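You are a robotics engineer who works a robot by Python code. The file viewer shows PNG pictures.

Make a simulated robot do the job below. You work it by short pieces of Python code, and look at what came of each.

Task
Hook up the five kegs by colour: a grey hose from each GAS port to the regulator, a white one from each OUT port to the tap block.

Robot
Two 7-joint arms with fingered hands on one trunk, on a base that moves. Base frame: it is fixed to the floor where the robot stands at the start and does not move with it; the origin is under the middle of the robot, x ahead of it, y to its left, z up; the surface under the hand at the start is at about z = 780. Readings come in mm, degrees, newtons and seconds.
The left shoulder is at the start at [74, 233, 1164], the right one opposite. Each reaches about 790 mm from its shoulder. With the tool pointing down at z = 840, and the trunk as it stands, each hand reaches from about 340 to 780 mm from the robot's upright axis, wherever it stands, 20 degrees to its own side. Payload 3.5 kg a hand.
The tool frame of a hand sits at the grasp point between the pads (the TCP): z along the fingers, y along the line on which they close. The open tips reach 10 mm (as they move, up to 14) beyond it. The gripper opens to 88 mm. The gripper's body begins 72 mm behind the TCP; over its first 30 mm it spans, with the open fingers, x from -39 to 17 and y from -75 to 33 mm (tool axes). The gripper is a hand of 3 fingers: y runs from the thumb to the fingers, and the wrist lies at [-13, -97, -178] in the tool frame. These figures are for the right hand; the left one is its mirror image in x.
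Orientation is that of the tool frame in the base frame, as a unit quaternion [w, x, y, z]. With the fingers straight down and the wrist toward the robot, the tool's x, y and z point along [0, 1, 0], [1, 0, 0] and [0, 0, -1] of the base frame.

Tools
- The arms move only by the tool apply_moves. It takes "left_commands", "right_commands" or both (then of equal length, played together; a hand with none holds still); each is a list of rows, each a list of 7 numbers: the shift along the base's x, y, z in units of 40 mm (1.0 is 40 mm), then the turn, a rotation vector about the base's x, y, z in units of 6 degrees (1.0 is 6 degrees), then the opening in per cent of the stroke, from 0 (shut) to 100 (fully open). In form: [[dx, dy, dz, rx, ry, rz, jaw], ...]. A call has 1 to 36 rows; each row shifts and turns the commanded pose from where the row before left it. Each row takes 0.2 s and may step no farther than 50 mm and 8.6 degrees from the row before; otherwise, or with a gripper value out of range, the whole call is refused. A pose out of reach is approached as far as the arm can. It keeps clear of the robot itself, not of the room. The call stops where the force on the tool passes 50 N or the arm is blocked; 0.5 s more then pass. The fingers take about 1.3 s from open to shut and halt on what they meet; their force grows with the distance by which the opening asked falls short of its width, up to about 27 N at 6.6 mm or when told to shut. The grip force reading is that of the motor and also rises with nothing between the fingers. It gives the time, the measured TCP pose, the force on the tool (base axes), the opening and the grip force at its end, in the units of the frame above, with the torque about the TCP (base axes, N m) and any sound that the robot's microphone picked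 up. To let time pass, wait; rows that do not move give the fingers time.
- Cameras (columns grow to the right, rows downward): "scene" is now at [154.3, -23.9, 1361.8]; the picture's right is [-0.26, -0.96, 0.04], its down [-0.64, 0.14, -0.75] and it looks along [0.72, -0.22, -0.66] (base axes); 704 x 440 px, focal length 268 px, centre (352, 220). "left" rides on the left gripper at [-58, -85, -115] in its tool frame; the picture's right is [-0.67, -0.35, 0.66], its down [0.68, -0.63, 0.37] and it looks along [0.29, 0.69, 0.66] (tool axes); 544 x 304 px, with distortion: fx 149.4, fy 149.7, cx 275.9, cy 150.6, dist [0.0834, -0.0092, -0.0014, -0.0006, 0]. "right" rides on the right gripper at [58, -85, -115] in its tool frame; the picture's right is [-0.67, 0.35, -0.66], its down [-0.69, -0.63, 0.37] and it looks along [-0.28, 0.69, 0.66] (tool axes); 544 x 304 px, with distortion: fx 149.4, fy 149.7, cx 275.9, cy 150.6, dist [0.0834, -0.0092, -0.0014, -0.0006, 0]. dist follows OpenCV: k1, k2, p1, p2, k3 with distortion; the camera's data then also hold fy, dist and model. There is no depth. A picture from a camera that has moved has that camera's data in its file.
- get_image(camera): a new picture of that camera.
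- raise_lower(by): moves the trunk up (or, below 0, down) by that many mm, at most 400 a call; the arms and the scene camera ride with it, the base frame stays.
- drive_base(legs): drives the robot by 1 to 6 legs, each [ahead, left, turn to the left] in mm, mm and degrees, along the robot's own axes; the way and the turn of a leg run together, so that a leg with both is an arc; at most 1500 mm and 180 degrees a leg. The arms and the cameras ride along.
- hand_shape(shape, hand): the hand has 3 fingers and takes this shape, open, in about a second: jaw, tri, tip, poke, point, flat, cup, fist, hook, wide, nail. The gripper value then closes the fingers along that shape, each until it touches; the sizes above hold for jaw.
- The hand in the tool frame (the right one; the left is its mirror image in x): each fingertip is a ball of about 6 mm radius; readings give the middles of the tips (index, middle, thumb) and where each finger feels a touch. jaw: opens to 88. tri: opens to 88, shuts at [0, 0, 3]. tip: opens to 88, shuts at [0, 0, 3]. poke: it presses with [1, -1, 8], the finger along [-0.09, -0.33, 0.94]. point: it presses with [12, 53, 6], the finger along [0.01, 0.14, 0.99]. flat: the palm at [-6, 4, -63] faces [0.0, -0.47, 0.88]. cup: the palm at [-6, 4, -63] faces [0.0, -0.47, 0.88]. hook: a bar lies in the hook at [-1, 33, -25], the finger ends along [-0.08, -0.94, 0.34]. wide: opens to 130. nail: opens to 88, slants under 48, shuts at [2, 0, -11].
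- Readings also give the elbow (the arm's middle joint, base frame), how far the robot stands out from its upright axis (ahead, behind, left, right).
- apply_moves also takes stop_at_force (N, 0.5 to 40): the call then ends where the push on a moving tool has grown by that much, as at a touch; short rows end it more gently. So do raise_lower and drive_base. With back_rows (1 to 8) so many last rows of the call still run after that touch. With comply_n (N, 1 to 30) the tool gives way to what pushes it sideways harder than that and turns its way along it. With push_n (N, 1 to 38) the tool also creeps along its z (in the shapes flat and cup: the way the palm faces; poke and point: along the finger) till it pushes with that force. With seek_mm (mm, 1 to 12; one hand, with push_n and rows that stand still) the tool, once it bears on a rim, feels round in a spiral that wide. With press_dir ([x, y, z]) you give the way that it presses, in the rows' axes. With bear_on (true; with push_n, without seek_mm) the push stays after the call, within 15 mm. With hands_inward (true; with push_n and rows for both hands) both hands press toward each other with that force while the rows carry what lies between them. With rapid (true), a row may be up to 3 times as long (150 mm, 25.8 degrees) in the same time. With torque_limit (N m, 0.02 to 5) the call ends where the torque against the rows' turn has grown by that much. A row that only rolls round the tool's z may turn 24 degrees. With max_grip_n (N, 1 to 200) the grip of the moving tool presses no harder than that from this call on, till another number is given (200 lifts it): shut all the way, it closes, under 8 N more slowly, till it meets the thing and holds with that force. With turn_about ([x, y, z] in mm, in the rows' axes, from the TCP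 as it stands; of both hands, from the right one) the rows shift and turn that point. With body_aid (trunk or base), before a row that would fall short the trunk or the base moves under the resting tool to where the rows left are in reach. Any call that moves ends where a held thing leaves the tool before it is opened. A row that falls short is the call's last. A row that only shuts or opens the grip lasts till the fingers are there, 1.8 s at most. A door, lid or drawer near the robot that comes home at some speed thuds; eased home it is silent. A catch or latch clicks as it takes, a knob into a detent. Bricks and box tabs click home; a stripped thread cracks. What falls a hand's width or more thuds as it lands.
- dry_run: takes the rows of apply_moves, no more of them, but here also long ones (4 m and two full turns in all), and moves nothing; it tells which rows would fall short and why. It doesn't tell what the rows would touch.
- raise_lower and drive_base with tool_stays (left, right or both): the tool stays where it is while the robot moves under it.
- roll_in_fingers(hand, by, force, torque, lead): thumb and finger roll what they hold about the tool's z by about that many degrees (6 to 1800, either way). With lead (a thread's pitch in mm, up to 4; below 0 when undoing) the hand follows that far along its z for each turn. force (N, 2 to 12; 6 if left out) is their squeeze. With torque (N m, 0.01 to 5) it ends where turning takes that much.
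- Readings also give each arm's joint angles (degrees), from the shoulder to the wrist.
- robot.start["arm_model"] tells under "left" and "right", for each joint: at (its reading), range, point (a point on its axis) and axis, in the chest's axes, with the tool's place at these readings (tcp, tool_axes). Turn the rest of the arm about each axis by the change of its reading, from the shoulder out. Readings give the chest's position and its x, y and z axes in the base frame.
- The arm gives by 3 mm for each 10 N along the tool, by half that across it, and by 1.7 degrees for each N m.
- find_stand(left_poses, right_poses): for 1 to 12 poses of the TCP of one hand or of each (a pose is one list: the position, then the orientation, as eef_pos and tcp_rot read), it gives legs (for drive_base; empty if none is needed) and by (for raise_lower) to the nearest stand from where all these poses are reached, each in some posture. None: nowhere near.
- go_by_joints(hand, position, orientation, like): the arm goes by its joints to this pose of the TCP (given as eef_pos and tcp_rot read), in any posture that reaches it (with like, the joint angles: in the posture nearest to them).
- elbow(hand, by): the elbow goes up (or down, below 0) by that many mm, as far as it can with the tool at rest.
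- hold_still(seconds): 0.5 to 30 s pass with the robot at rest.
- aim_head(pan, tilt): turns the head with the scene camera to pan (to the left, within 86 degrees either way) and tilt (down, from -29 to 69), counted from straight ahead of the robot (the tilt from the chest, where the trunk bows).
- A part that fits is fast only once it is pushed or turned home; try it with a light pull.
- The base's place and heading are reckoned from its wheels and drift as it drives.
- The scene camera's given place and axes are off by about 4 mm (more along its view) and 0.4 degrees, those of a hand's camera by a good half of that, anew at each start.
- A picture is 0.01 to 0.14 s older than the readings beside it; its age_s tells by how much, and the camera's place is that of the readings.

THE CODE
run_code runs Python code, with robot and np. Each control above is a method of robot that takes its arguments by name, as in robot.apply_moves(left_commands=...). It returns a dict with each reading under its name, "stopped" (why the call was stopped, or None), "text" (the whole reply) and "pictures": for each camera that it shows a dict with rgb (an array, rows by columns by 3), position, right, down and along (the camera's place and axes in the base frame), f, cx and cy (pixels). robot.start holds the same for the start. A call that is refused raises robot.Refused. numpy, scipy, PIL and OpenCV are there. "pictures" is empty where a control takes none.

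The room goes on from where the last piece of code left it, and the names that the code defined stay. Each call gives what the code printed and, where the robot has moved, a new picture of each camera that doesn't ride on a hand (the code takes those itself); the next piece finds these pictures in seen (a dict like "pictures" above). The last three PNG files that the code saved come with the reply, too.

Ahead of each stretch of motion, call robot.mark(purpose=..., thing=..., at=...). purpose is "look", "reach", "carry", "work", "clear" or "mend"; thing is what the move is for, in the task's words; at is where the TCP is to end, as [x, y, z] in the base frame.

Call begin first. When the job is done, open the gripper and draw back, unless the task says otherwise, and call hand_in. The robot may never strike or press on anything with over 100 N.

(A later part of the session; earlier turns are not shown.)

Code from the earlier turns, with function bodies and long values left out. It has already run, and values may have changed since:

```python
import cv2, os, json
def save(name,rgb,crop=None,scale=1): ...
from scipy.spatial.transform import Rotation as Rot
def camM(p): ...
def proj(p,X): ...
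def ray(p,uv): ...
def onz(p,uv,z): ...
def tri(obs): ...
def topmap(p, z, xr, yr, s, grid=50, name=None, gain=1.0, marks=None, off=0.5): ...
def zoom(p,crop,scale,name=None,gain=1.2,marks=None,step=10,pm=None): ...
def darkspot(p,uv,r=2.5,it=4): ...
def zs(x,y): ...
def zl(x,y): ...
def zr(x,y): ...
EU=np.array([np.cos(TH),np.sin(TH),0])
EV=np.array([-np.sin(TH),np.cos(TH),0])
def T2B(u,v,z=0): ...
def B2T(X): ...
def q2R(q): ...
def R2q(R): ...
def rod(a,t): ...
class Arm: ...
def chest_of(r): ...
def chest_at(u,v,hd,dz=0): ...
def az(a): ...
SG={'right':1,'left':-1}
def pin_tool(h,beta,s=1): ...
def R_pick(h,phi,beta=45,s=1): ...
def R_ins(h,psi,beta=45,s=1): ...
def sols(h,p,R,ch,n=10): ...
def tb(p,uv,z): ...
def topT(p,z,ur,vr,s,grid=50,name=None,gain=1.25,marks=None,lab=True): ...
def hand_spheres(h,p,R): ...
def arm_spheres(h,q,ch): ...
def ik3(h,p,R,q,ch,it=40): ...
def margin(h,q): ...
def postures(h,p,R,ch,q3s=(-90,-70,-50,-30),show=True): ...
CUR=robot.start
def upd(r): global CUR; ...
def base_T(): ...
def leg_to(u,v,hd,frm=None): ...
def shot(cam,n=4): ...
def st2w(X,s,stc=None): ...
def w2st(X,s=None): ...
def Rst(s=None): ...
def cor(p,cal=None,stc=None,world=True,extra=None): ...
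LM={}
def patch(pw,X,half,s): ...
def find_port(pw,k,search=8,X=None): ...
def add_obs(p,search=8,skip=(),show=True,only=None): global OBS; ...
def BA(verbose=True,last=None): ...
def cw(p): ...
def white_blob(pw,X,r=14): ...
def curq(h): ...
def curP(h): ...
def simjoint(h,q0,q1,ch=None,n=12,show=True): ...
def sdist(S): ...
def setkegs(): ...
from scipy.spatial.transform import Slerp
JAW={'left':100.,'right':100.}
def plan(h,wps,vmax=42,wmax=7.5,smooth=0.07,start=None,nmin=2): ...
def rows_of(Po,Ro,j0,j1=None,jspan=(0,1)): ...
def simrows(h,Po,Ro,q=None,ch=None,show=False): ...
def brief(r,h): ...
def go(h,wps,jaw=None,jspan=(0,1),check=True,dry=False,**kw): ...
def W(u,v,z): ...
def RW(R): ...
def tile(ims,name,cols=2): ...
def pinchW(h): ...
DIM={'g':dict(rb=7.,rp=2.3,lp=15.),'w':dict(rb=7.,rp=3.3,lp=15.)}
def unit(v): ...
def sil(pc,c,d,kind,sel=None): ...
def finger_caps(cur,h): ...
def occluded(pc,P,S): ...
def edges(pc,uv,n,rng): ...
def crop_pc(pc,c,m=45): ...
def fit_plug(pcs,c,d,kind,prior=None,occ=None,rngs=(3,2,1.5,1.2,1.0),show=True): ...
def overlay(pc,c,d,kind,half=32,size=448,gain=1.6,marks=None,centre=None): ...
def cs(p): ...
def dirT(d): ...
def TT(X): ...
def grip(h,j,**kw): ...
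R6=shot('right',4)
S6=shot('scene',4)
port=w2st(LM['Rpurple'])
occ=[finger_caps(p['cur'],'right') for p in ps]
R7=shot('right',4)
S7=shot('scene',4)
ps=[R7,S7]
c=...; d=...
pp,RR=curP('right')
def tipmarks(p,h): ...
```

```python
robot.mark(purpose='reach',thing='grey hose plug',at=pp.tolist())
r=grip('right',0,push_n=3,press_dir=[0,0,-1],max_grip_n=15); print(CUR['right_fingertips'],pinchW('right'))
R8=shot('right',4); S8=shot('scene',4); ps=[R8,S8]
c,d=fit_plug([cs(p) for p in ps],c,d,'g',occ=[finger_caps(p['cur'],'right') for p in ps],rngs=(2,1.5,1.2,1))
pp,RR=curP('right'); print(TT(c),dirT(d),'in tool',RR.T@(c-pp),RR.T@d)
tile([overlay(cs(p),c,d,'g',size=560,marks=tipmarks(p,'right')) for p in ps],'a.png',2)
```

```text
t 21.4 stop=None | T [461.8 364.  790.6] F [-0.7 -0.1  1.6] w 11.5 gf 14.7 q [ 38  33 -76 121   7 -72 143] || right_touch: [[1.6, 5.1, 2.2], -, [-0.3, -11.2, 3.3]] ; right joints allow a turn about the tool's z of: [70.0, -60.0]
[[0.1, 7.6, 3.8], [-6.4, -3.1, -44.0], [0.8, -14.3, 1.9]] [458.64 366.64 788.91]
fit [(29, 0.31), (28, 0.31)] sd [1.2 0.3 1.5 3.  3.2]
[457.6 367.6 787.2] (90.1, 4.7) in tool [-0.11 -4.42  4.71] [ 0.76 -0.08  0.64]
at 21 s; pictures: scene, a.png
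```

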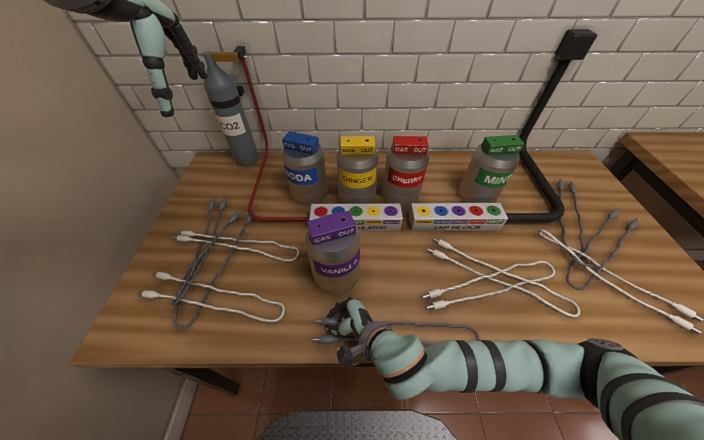

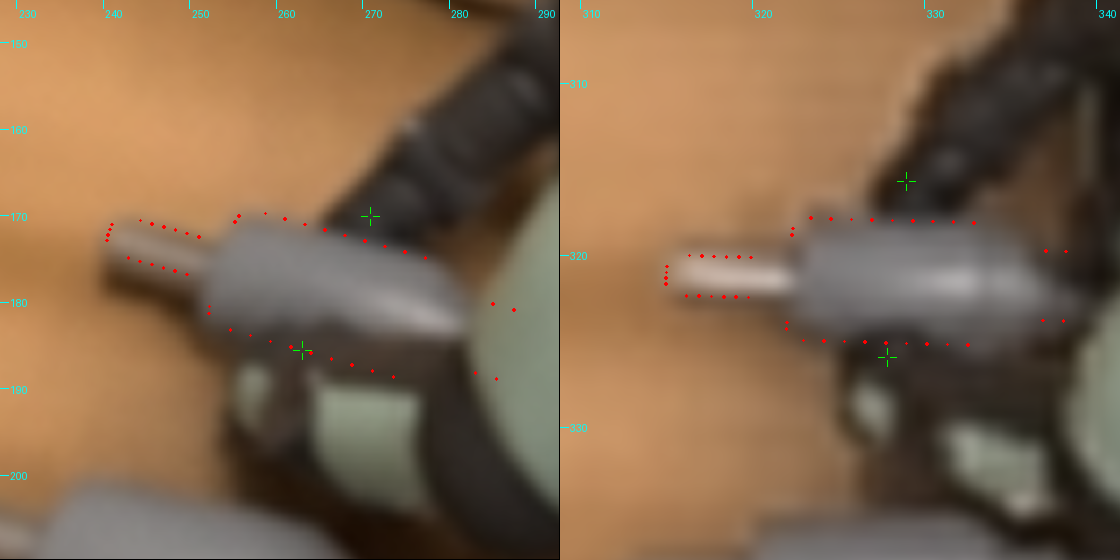

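```python
ZT=781.
port=w2st(LM['Rpurple'])
Ri=RW(R_ins('right',-15)); Rm=Slerp([0,1],Rot.from_matrix([RR,Ri]))([.12,.6]).as_matrix()
tgt=port+np.array([0,0,27+22])-Ri@np.array([0,-3,3])
robot.mark(purpose='carry',thing='grey hose plug to the regulator purple port',at=(tgt-np.array([0,0,37])).tolist())
wps=[(pp+np.array([0,0,25])-3*EV,RR),(W(475,280,865),Rm[0]),(W(600,212,895),Rm[1]),(tgt,Ri)]
r=go('right',wps,vmax=35,wmax=6.5); print(CUR['right_fingertips'])
R9=shot('right',6); S9=shot('scene',6); L9=shot('left',6)
save('a.png',np.clip(R9['rgb']*1.4,0,255),None,2)
tile([zoom(R9,(210,130,310,230),6,gain=1.5),zoom(S9,(360,170,440,250),7.5,gain=1.5)],'b.png')
```

```text
t 26.1 stop=None | T [728.6 219.2 878.6] F [-0.1  0.6  0.1] w 11.2 gf 6.5 q [  93   50 -104   97   22  -33   45] || right_touch: [[1.9, 5.9, 3.2], -, [0.0, -8.4, 3.9]] ; right joints allow a turn about the tool's z of: [160.0, -40.0]
[[1.9, 10.0, 4.1], [-6.2, -2.1, -49.7], [0.1, -13.2, 2.1]]
at 27 s; pictures: scene, a.png, b.png
```

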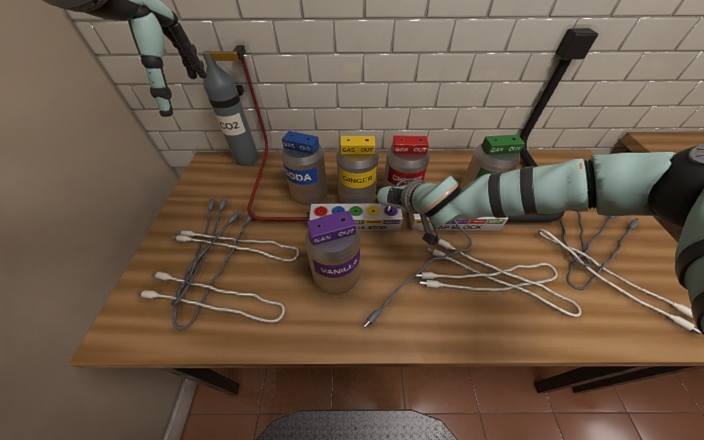

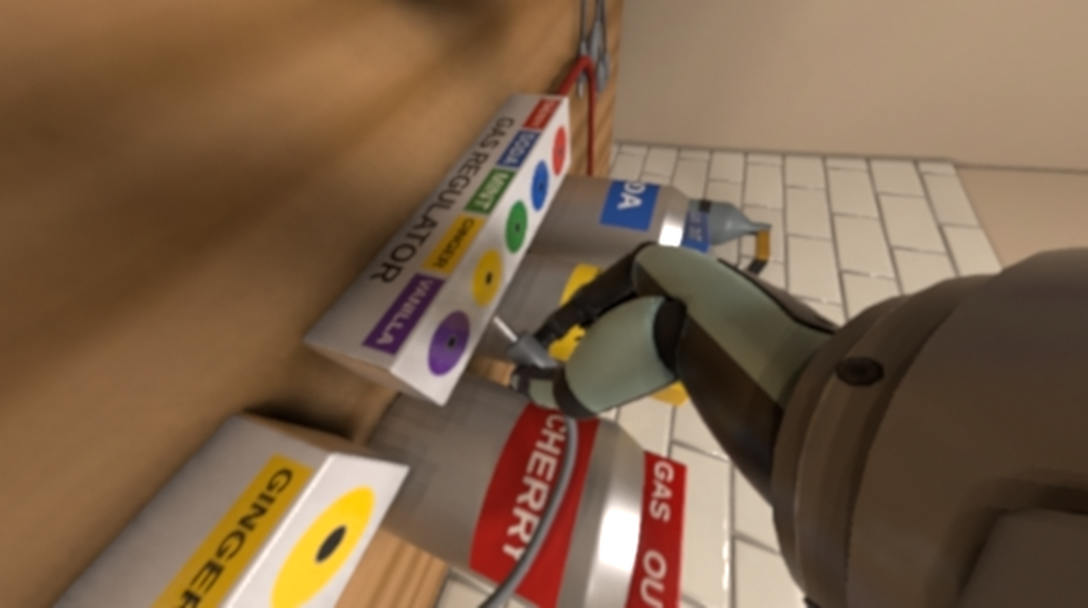

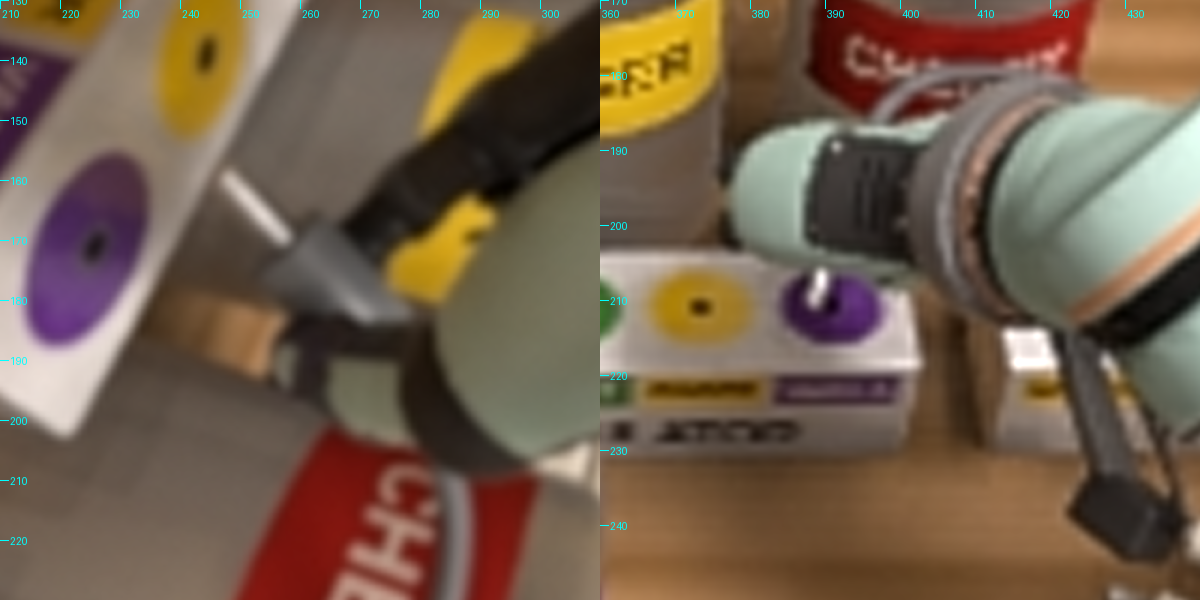

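```python
for k in('zW1a','zW1b','zW2a','zW2b'): pass
ZPRI={'zW2b':(788.5,0.3),'zW4a':(788.5,.3)}
add_obs(R9,4); add_obs(S9,4,skip=('Rpurple',)); add_obs(L9,4)
BA(); setkegs()
for k in('Rpurple','Ryellow','Gpurple'): print(k,B2T(LM[k]))
tip,e=tri([(cs(R9),(247,158.5)),(cs(S9),(388.3,210.8))]); print(TT(tip),e)
pp,RR=curP('right'); pc_=pp+RR@np.array([1,-1.5,3.3]); d=unit(tip-pc_); print(np.linalg.norm(tip-pc_),RR.T@d,B2T(d))
DIM['g']['rb']=DIM['w']['rb']=7.3
ps=[R9,S9]
c,d=fit_plug([cs(p) for p in ps],tip-27*d,d,'g',occ=[finger_caps(p['cur'],'right') for p in ps],rngs=(2,1.5,1.2,1),prior=lambda c,d:np.cross(c-pc_,d)/1.5)
print(TT(c),B2T(d),'in tool',RR.T@(c-pp),RR.T@d)
tile([overlay(cs(p),c,d,'g',size=460,marks=tipmarks(p,'right')+[w2st(LM['Rpurple'])]) for p in(R9,S9,L9)],'a.png',3)
topT(cw(S9),785,(370,800),(-250,450),2,name='b.png')
```

```text
right 1 {'Rred': (-1.0, -8.0, 16.6), 'Rblue': (-0.6, -7.2, 16.3), 'Rgreen': (-0.7, -6.7, 17.1), 'Ryellow': (-1.4, -5.4, 16.8), 'Rpurple': (-0.3, -3.1, 17.6)}
scene 1 {'Gblue': (0.8, -0.6, 0.3), 'Oblue': (0.1, -0.5, 0.5), 'Gyellow': (0.4, -0.6, 0.5), 'Oyellow': (0.3, -0.6, 0.7), 'Gred': (-0.2, -0.7, 0.3), 'Ored': (-0.1, -0.7, 0.5), 'Ggreen': (-0.2, -0.7, 0.4), 'Ogreen': (-0.2, -0.9, 0.6), 'Gpurple': (-0.2, -0.3, 0.7), 'Opurple': (-0.1, -0.3, 0.8), 'Rred': (0.4, -0.6, 17.4), 'Rgreen': (0.6, -1.5, 17.3), 'Ryellow': (-0.2, -0.7, 17.3)}
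left 1 {'Gblue': (1.3, 0.8, 0.3), 'Oblue': (0.7, 0.5, 0.5), 'Gyellow': (0.9, 0.7, 0.6), 'Oyellow': (1.1, 0.6, 0.7), 'Gred': (0.7, 0.7, 0.4), 'Ored': (0.9, 0.6, 0.6), 'Gpurple': (0.9, 0.4, 0.7), 'Opurple': (1.0, 0.3, 0.7), 'Rred': (0.8, 0.7, 17.7), 'Rblue': (0.9, 0.6, 17.7), 'Rgreen': (0.9, 0.0, 17.9), 'Ryellow': (0.1, 0.2, 17.4)}
rms [('l0', 20, 0.05), ('r0', 20, 0.09), ('s1', 22, 0.07), ('l1', 15, 0.09), ('r1', 24, 0.14), ('r1', 9, 0.12), ('r1', 5, 0.15), ('r1', 5, 0.25), ('s1', 13, 0.08), ('l1', 12, 0.11)]
scene [ 0.01 -0.24  0.19 -2.74 -5.82 -5.76 -0.04]
left [ 0.15  0.06  0.1  -1.49 -0.12  5.58  0.05]
right [ 0.01  0.05 -0.32  0.59  0.57  1.31  0.18]
{1: array([6.15, 6.79, 0.21])}
ex [[ 0.02 -0.03  0.02 -0.17 -0.19 -0.35]
 [ 0.01 -0.03 -0.01 -0.02 -0.09  0.06]
 [ 0.01  0.02  0.01  0.16  0.05 -0.24]]
z keg/block/plug 972.4 827.4 788.7
Rpurple [735.04 217.14 827.45]
Ryellow [734.76 263.32 827.44]
Gpurple [569.93 378.64 972.39]
[711.7 227.8 855.2] [array([-0.5, -0.9]), array([ 0.2, -0.3])]
28.88086156674764 [0.99 0.13 0.01] [-0.64  0.31 -0.71]
fit [(23, 0.69), (15, 0.22)] sd [1.3 0.5 0.7 8.3 1.7]
[728.5 220.5 874.4] [-0.59  0.28 -0.76] in tool [ 3.16 -0.47  2.77] [0.99 0.12 0.08]
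at 27 s; pictures: a.png, b.png
```

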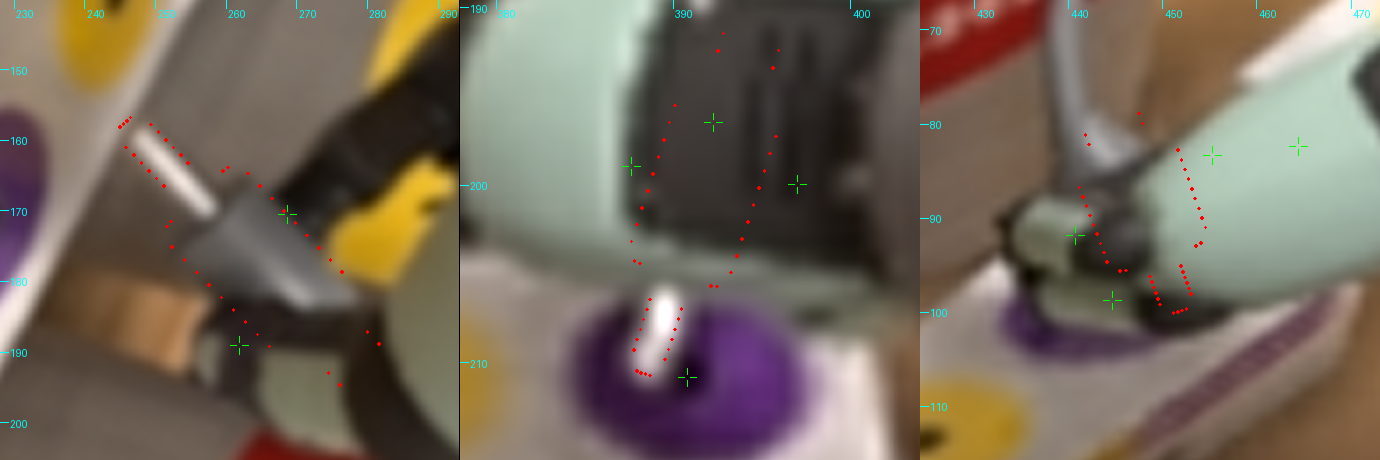

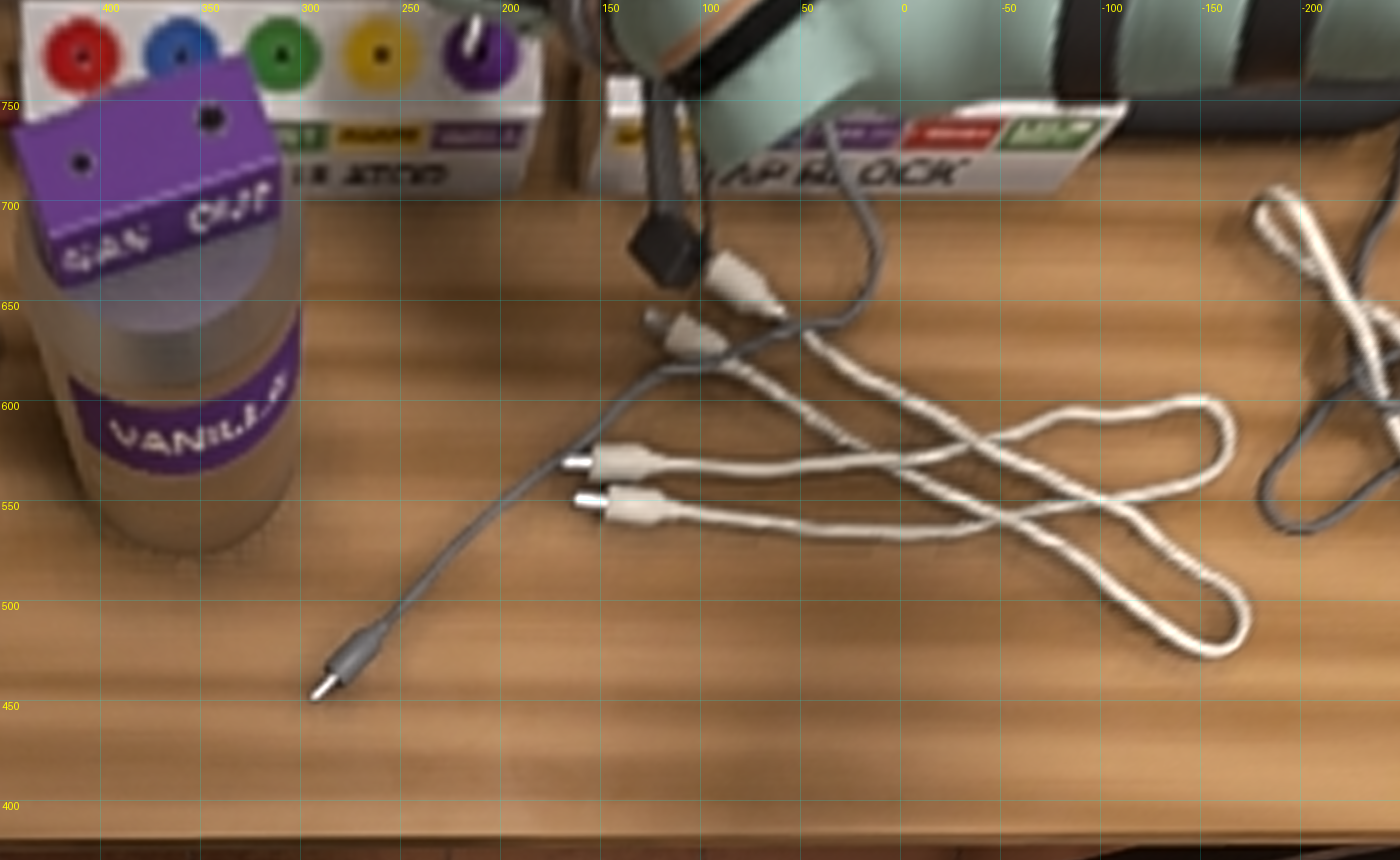

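```python
r=upd(robot.hold_still(seconds=1.5)); brief(r,'right'); print(CUR['right_fingertips'],CUR['right_ft_torque'])
R10=shot('right',6)
tile([zoom(p,(235,145,295,205),7.5,gain=1.8) for p in(R8,R9,R10)],'a.png',3)
```

```text
t 29.0 stop=None | T [728.8 220.8 878.6] F [ 0.5 -0.3 -0.1] w 10.8 gf 6.8 q [  93   50 -104   97   22  -33   45] || left_mean force: [-0.17, 0.11, -0.1] ; right_mean force: [-0.19, 0.14, -0.17] ; right_touch: [[1.5, 6.2, 2.2], -, [0.7, -9.5, 3.0]]
[[0.2, 10.1, 3.7], [-6.2, -2.1, -49.7], [2.0, -12.8, 1.4]] [0.04, -0.01, -0.01]
at 30 s; pictures: scene, a.png
```

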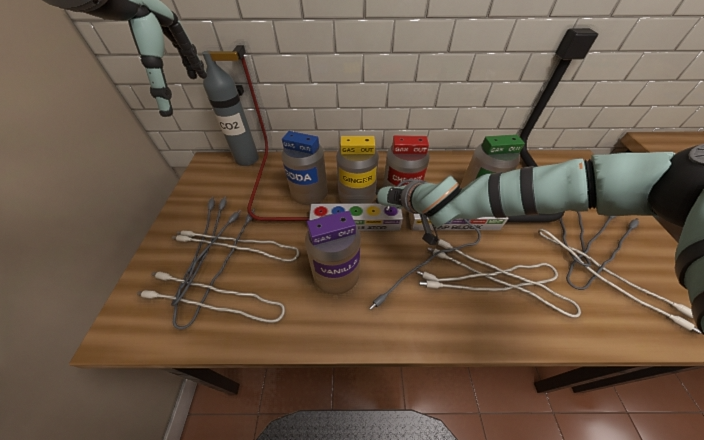

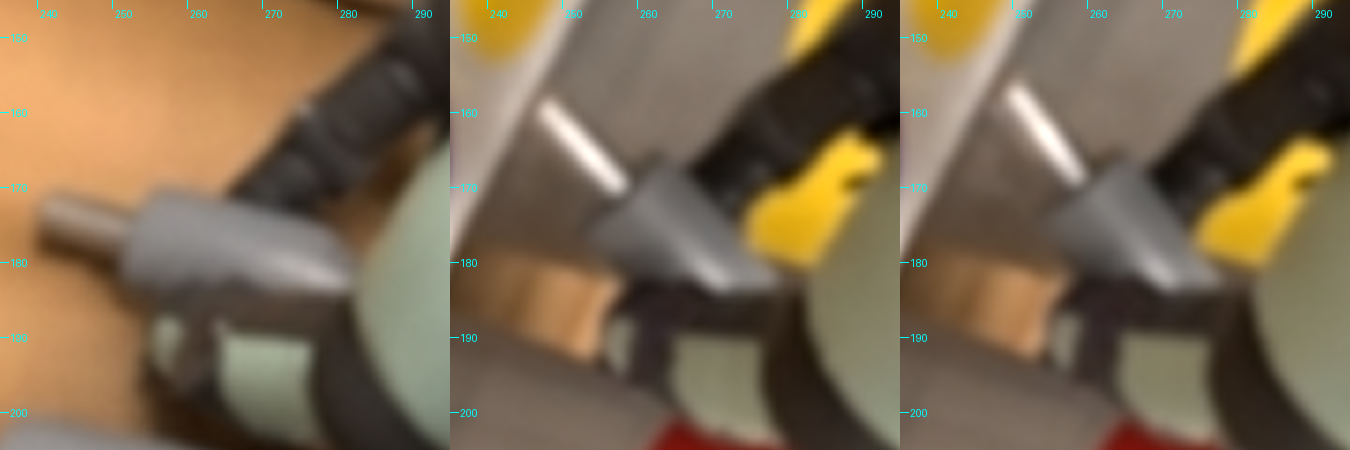

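```python
def pinch_tool(cur,h):
    ft=np.array(cur[h+'_fingertips']); return (ft[0]+ft[2])/2
def edge_score(pc,c,d,kind,S=None):
    P,uv,n,tag=sil(pc,c,d,kind); img=pc['lab']; out=[]
    for t in(-.8,.8):
        X=(uv+t*n-.5).astype(np.float32); out.append(cv2.remap(img,X[None,:,0],X[None,:,1],cv2.INTER_LINEAR)[0])
    g=np.linalg.norm(out[0]-out[1],axis=1); w=np.array([t[0] in'pft' or (t[0]=='b' and t[1]>2) for t in tag])
    return float((np.minimum(g,30)*w).sum())
def lab(pc):
    a=np.asarray(pc['rgb'],np.float32); pc['lab']=np.stack([.7*a.mean(-1),1.5*(a[...,0]-a[...,2]),1.5*(a[...,1]-(a[...,0]+a[...,2])/2)],-1).astype(np.float32); return pc
def held(h,ps,kind,betas,s0=1.5,p0=None,show=True):
    cur=ps[0]['cur']; pp=np.array(cur[h+'_eef_pos']); RR=q2R(cur[h+'_tcp_rot']); pc_=pp+RR@(pinch_tool(cur,h) if p0 is None else p0)
    hc=lab(crop_pc(cs(ps[0]),pc_)); best=[]
    for b in betas:
        for dy in(0.0,0.12):
            d=RR@unit(pin_tool(h,b)+np.array([0,dy,0])); best.append((edge_score(hc,pc_+s0*d,d,kind),b,dy))
    sc,b,dy=max(best); d=RR@unit(pin_tool(h,b)+np.array([0,dy,0]))
    c,d=fit_plug([cs(p) for p in ps],pc_+s0*d,d,kind,occ=[finger_caps(p['cur'],h) for p in ps],rngs=(1.6,1.2,1),show=show,
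                 prior=lambda c,d:np.r_[np.cross(c-pc_,d)/1.5,((c-pc_)@d-s0)/1.5,(d@RR[:,1]-.05)/.1])
    dt=RR.T@d
    if show: print('held: start',b,dy,'c',RR.T@(c-pp),'beta %.0f ytilt %.0f'%(np.degrees(np.arctan2(SG[h]*dt[0],dt[2])),np.degrees(np.arcsin(dt[1]))),'tip',TT(c+27*d),'dir',B2T(d))
    return c,d
def beta_of(h,d): dt=curP(h)[1].T@d; return np.degrees(np.arctan2(SG[h]*dt[0],dt[2]))
h='right'; port=w2st(LM['Rpurple']); print('port',TT(port))
robot.mark(purpose='work',thing='grey hose plug into the regulator purple port',at=(port+np.array([0,0,14])).tolist())
grip(h,0,max_grip_n=25)
Ra=shot(h,2); c,d=held(h,[Ra],'g',np.arange(85,141,5)); c_a,d_a=c,d
pp,RR=curP(h); tipT=RR.T@(c+27*d-pp); Rn=RW(R_ins(h,-15,66)); 
go(h,[(port+np.array([0,0,7])-Rn@tipT,Rn)],check=False)
Rb=shot(h,2); Sb=shot('scene',2); b0=beta_of(h,curP(h)[1]@RR.T@d); c,d=held(h,[Rb],'g',np.arange(b0-10,b0+16,5))
tile([overlay(cs(Ra),c_a,d_a,'g',size=460,marks=[port])]+[overlay(cs(p),c,d,'g',size=460,marks=[port]) for p in(Rb,Sb)],'a.png',3)
```

```text
port [735.  217.1 827.4]
t 30.4 stop=None | T [728.7 220.8 878.6] F [ 0.2 -0.2 -0.5] w 10.7 gf 11.9 q [  93   50 -104   97   22  -33   45] || left_mean force: [-0.25, 0.09, 0.05] ; right_mean force: [-0.06, -0.1, -0.13] ; right_touch: [[2.3, 6.0, 3.1], -, [1.0, -8.3, 2.1]] ; right joints allow a turn about the tool's z of: [160.0, -40.0]
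fit [(20, 0.53)] sd [1.4 0.5 0.7 8.9 2.3]
held: start 90 0.12 c [ 2.83 -1.39  2.17] beta 88 ytilt 4 tip [710.7 226.  855.3] dir [-0.64  0.24 -0.73]
t 32.2 stop=None | T [743.4 213.6 863.6] F [ 0.1 -1.  -0.3] w 9.0 gf 11.3 q [ 77  47 -94  96  -4 -49  50] || right_touch: [[0.8, 7.8, 2.5], -, [1.2, -7.9, 2.2]] ; right joints allow a turn about the tool's z of: [150.0, -60.0]
fit [(27, 0.47)] sd [1.4 0.5 0.4 4.9 2. ]
held: start 102.83125346027488 0.12 c [ 1.75 -0.99  1.89] beta 101 ytilt 3 tip [729.4 217.7 839.3] dir [-0.55  0.2  -0.81]
at 32 s; pictures: scene, a.png
```

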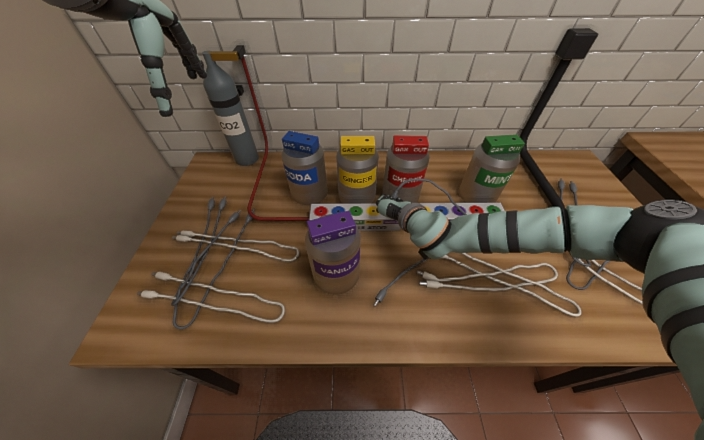

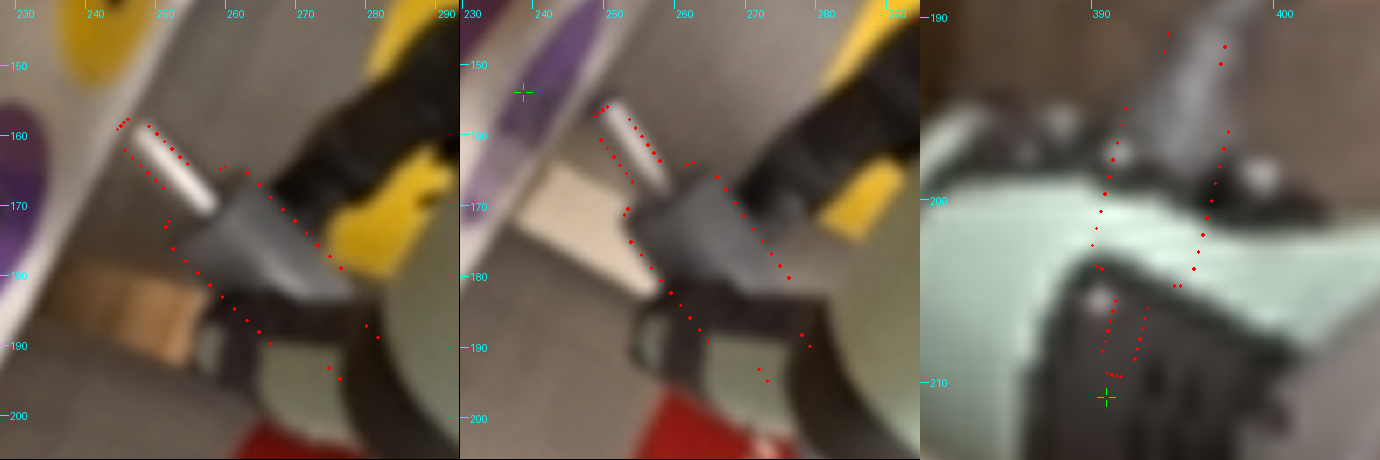

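```python
def look_held(h,kind,b0,span=10,n=2,**kw):
    p=shot(h,n); c,d=held(h,[p],kind,np.arange(b0-span,b0+span+1,5),**kw); return p,c,d
Rc,c,d=look_held(h,'g',101,s0=0.5)
pp,RR=curP(h); hz=unit(d*np.array([1,1,0]))
go(h,[(pp+port+np.array([0,0,4.5])-1.0*hz-(c+27*d),RR)],check=False,vmax=8)
Rd,c,d=look_held(h,'g',beta_of(h,d),s0=0.5); c_d,d_d=c,d
pp,RR=curP(h); e=port-1.0*hz-(c+27*d); print('err',B2T(e))
go(h,[(pp+e*np.array([1,1,0])+np.array([0,0,-1]),RR),(pp+e+np.array([0,0,-2.5]),RR)],check=False,vmax=1.2,stop_at_force=2,smooth=0)
Re,c,d=look_held(h,'g',beta_of(h,d),s0=0.5)
tile([overlay(cs(Rd),c_d,d_d,'g',size=640,marks=[port],centre=c+18*d,half=26),overlay(cs(Re),c,d,'g',size=640,marks=[port],centre=c+18*d,half=26)],'a.png',2)
```

```text
fit [(25, 0.25)] sd [1.4 0.5 0.4 5.2 1.7]
held: start 101 0.12 c [ 1.51 -0.75  2.2 ] beta 101 ytilt 3 tip [729.9 217.8 839.3] dir [-0.54  0.2  -0.82]
t 33.2 stop=None | T [750.4 213.9 857.1] F [-0.2  0.2  1. ] w 9.6 gf 13.3 q [ 77  46 -96  93  -6 -47  51] || right_touch: [[1.8, 5.8, 3.3], -, [1.4, -8.5, 2.5]] ; right joints allow a turn about the tool's z of: [140.0, -60.0]
fit [(26, 0.6)] sd [1.5 0.5 0.5 4.3 2.1]
held: start 111.04512109881674 0.12 c [ 2.21 -1.56  2.55] beta 111 ytilt 6 tip [733.9 219.5 834.9] dir [-0.65  0.28 -0.71]
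err [ 2.1  -2.75 -7.45]
t 35.0 stop=stopped in row 7 (right hand): the force on the tool changed by as much as was asked; the commanded pose now lies on the row's line, as far along as the tool got | T [752.3 209.6 855.6] F [ 0.7 -0.1 -0.4] w 11.1 gf 14.2 q [ 77  46 -95  92  -7 -47  52] || right_touch: [[8.1, 4.3, 1.2], -, [-1.6, -6.3, 2.0]] ; right joints allow a turn about the tool's z of: [140.0, -60.0] ; stopped in row 7 (right hand): the force on the tool changed by as much as was asked; the commanded pose now lies on the row's line, as far along as the tool got
fit [(15, 0.52)] sd [1.5 0.9 0.6 5.6 3.3]
held: start 115.60079606421027 0.0 c [ 2.86 -1.79  1.66] beta 113 ytilt 2 tip [733.3 213.9 834. ] dir [-0.7   0.23 -0.68]
at 36 s; pictures: scene, a.png
```

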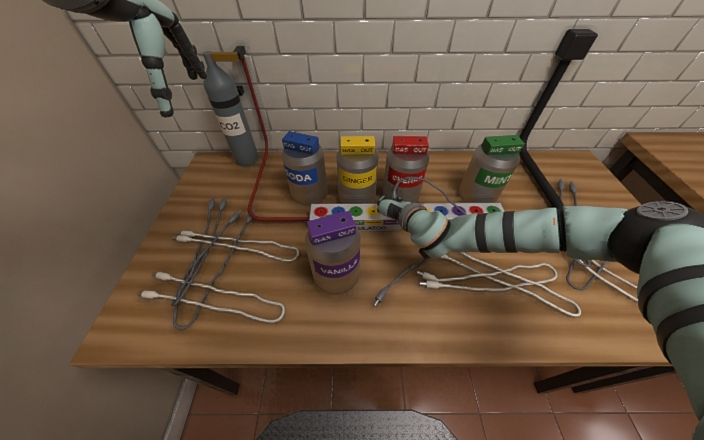

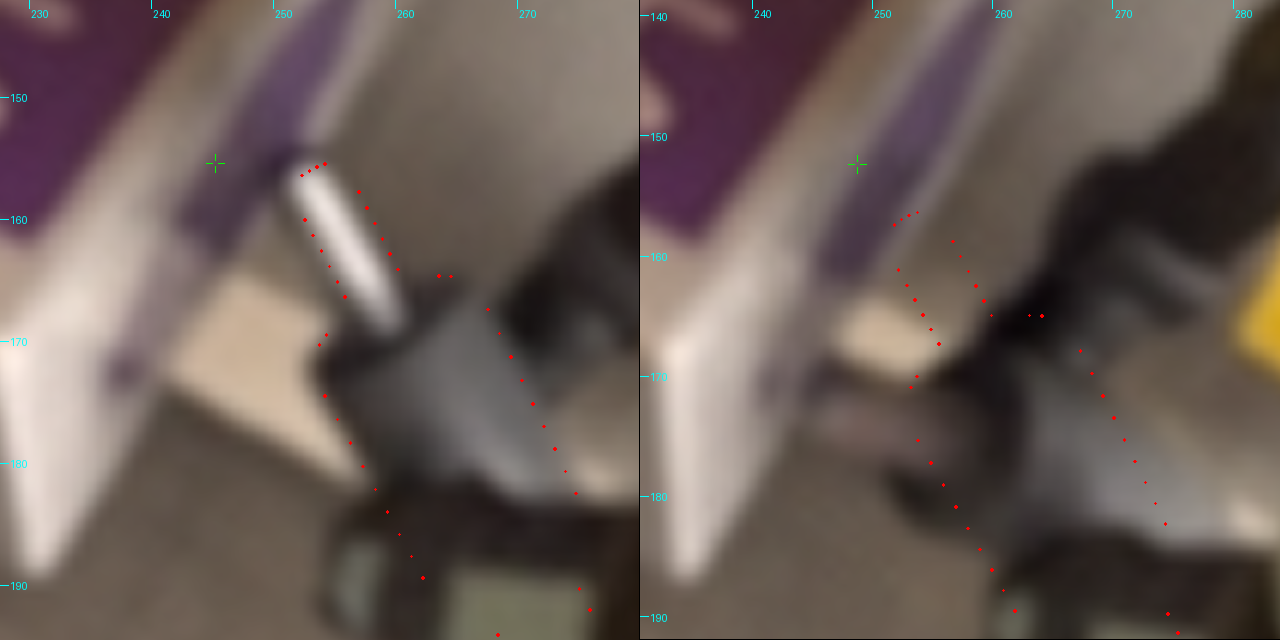

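```python
Rf=shot('right',4); Sf=shot('scene',4); Lf=shot('left',4); print(CUR['right_fingertips'])
tile([zoom(Rf,(215,125,315,225),6.5,gain=2.0,marks=tipmarks(Rf,h)+[port]),zoom(cs(Sf),(365,165,435,235),9.3,gain=1.6,marks=tipmarks(Sf,h)+[port]),zoom(cs(Lf),(410,55,490,135),8.1,gain=1.6,marks=tipmarks(Sf,h)+[port]),zoom(Rd,(215,125,315,225),6.5,gain=2.0)],'a.png',2)
```

```text
[[9.6, 7.6, 2.9], [-7.1, -1.9, -49.9], [-3.8, -10.7, 0.8]]
at 36 s; pictures: a.png
```

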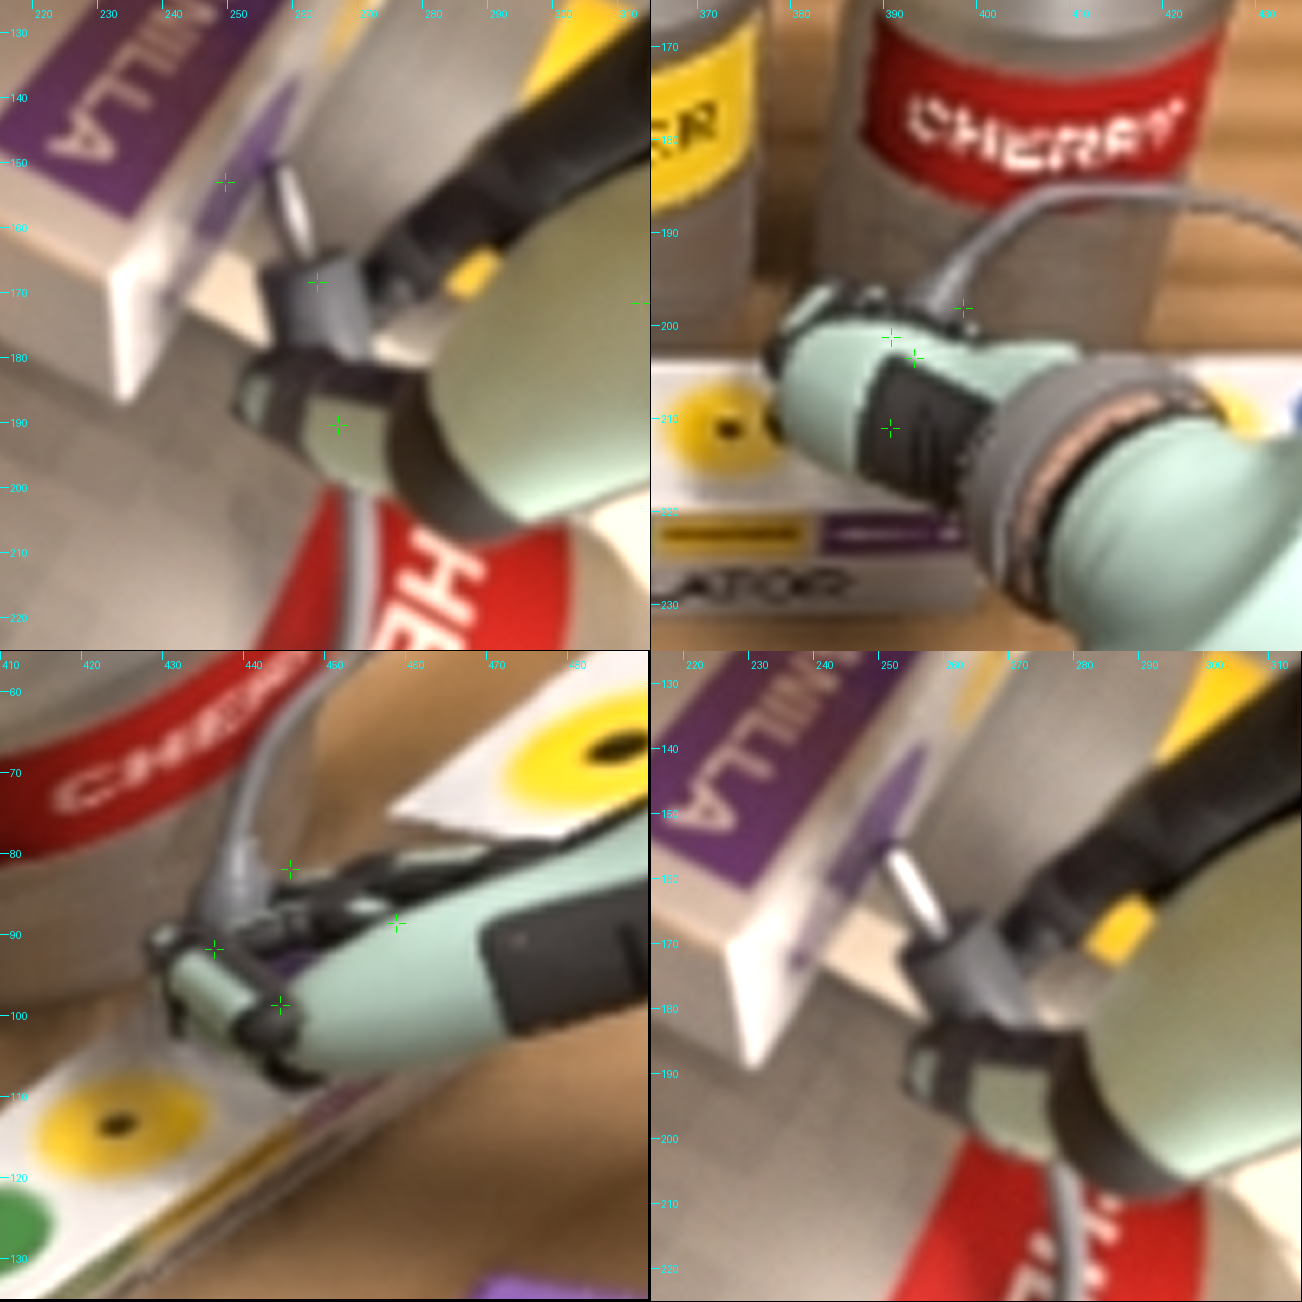

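```python
robot.mark(purpose='mend',thing='grey hose plug',at=curP(h)[0].tolist())
grip(h,0,max_grip_n=5); print(CUR['right_fingertips'])
seq=[]
for i in range(3):
    r=upd(robot.hold_still(seconds=0.5)); print(r['t'],r['right_fingertips'],r['right_grip_force'],r['right_grip_width'])
    seq+=[shot(h,1),shot(h,1)]
tile([zoom(p,(235,140,295,200),7.5,gain=2.0) for p in seq],'a.png',3)
```

```text
t 37.1 stop=None | T [752.4 209.6 856. ] F [-0.2 -0.5 -1.2] w 10.9 gf 3.4 q [ 77  46 -95  92  -7 -47  51] || left_mean force: [0.4, 0.15, 0.18] ; right_mean force: [0.05, 0.06, -0.5] ; right_touch: [[1.4, 5.3, 3.5], -, [1.2, -9.2, 3.1]] ; right joints allow a turn about the tool's z of: [140.0, -60.0]
[[0.2, 10.8, 4.0], [-7.1, -1.9, -48.8], [1.2, -14.2, 2.4]]
37.6 [[0.9, 10.0, 3.9], [-6.7, -3.2, -46.0], [1.2, -14.2, 2.4]] 2.6 11.8
38.1 [[0.9, 10.0, 3.9], [-7.4, -3.0, -44.2], [1.2, -14.4, 1.7]] 3.6 12.3
38.6 [[0.9, 10.0, 3.9], [-7.4, -3.0, -44.2], [1.2, -14.4, 1.7]] 2.8 12.3
at 39 s; pictures: scene, a.png
```

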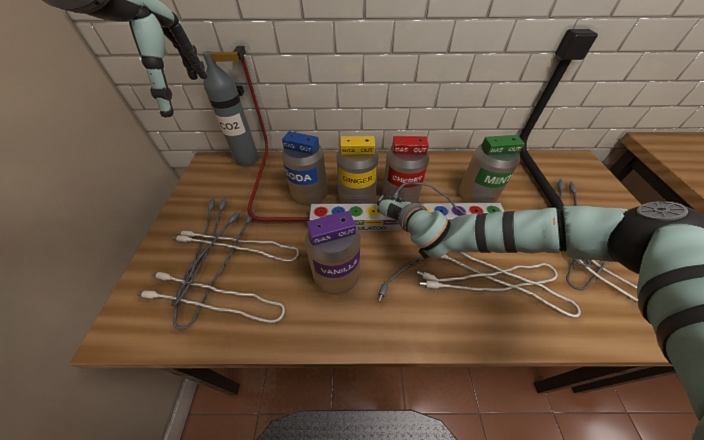

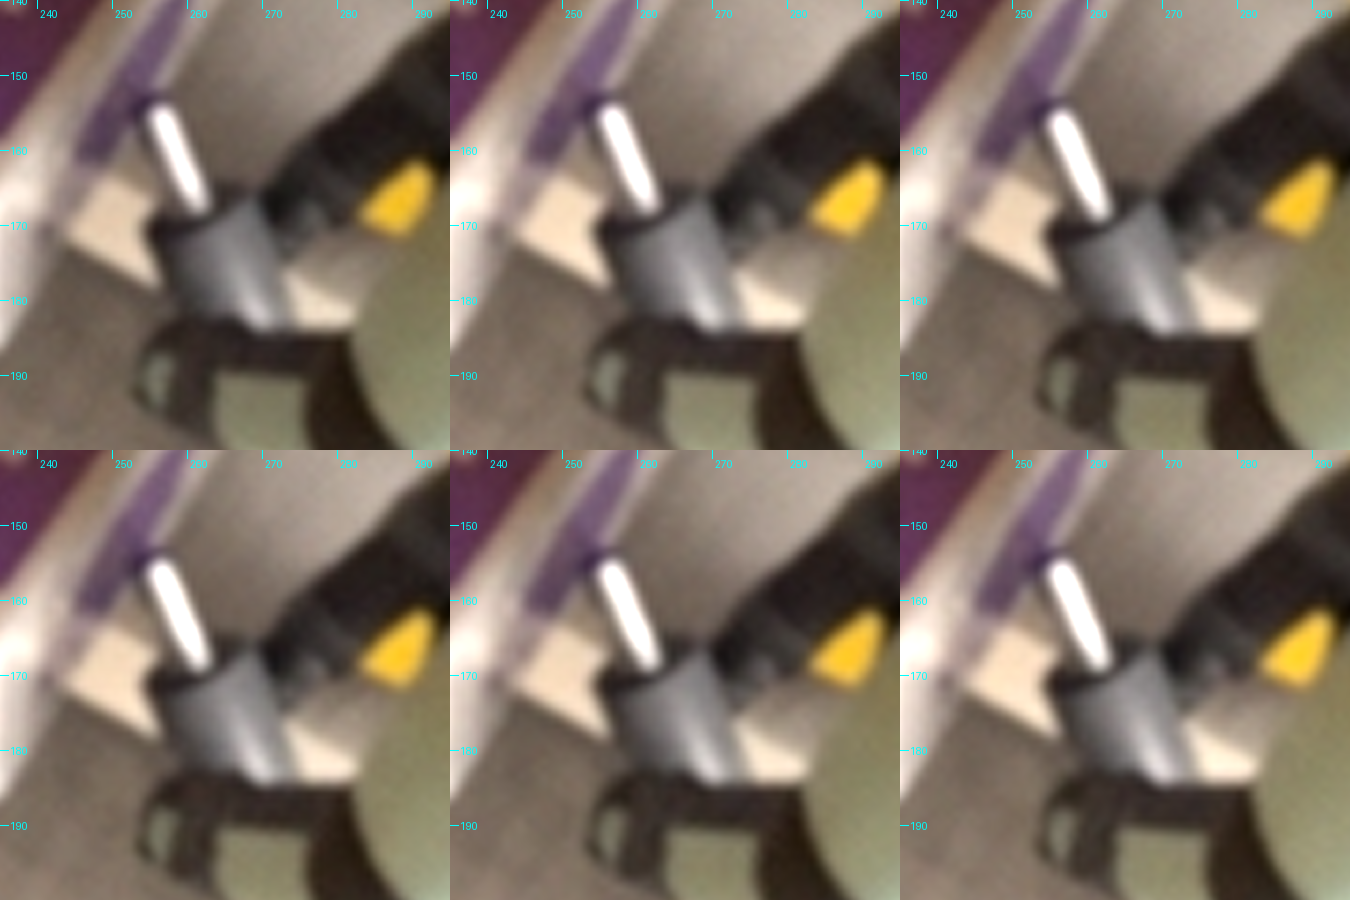

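```python
Rg_=shot(h,8); Sg=shot('scene',6); Lg=shot('left',6)
c,d=held(h,[Rg_],'g',np.arange(105,141,5),s0=1)
c2,d2=held(h,[Rg_,Lg,Sg],'g',np.arange(105,141,5),s0=1)
pc=cs(Rg_); print('cam',TT(pc['position']),'view',B2T(unit(port-pc['position'])))
an=np.linspace(0,2*np.pi,16,endpoint=False); ring=[port+17*(np.cos(a)*EU+np.sin(a)*EV) for a in an]
tile([overlay(cs(Rg_),c,d,'g',size=700,marks=[port]+ring,centre=c+18*d,half=28,gain=2.2),overlay(cs(Lg),c,d,'g',size=700,marks=[port],centre=c,half=40),overlay(cs(Sg),c,d,'g',size=700,marks=[port],centre=c,half=50)],'a.png',2)
```

```text
fit [(32, 0.67)] sd [1.5 0.5 0.5 4.1 1.6]
held: start 120 0.12 c [ 2.68 -0.93  1.41] beta 117 ytilt 6 tip [733.  216.6 836. ] dir [-0.72  0.3  -0.63]
fit [(30, 0.76), (19, 0.79), (5, 0.61)] sd [0.8 0.5 0.5 2.5 1.8]
held: start 120 0.12 c [ 2.46 -0.82  1.88] beta 117 ytilt 6 tip [733.4 216.7 836.2] dir [-0.72  0.3  -0.62]
cam [607.1 161.8 849.8] view [ 0.91  0.39 -0.16]
at 39 s; pictures: a.png
```

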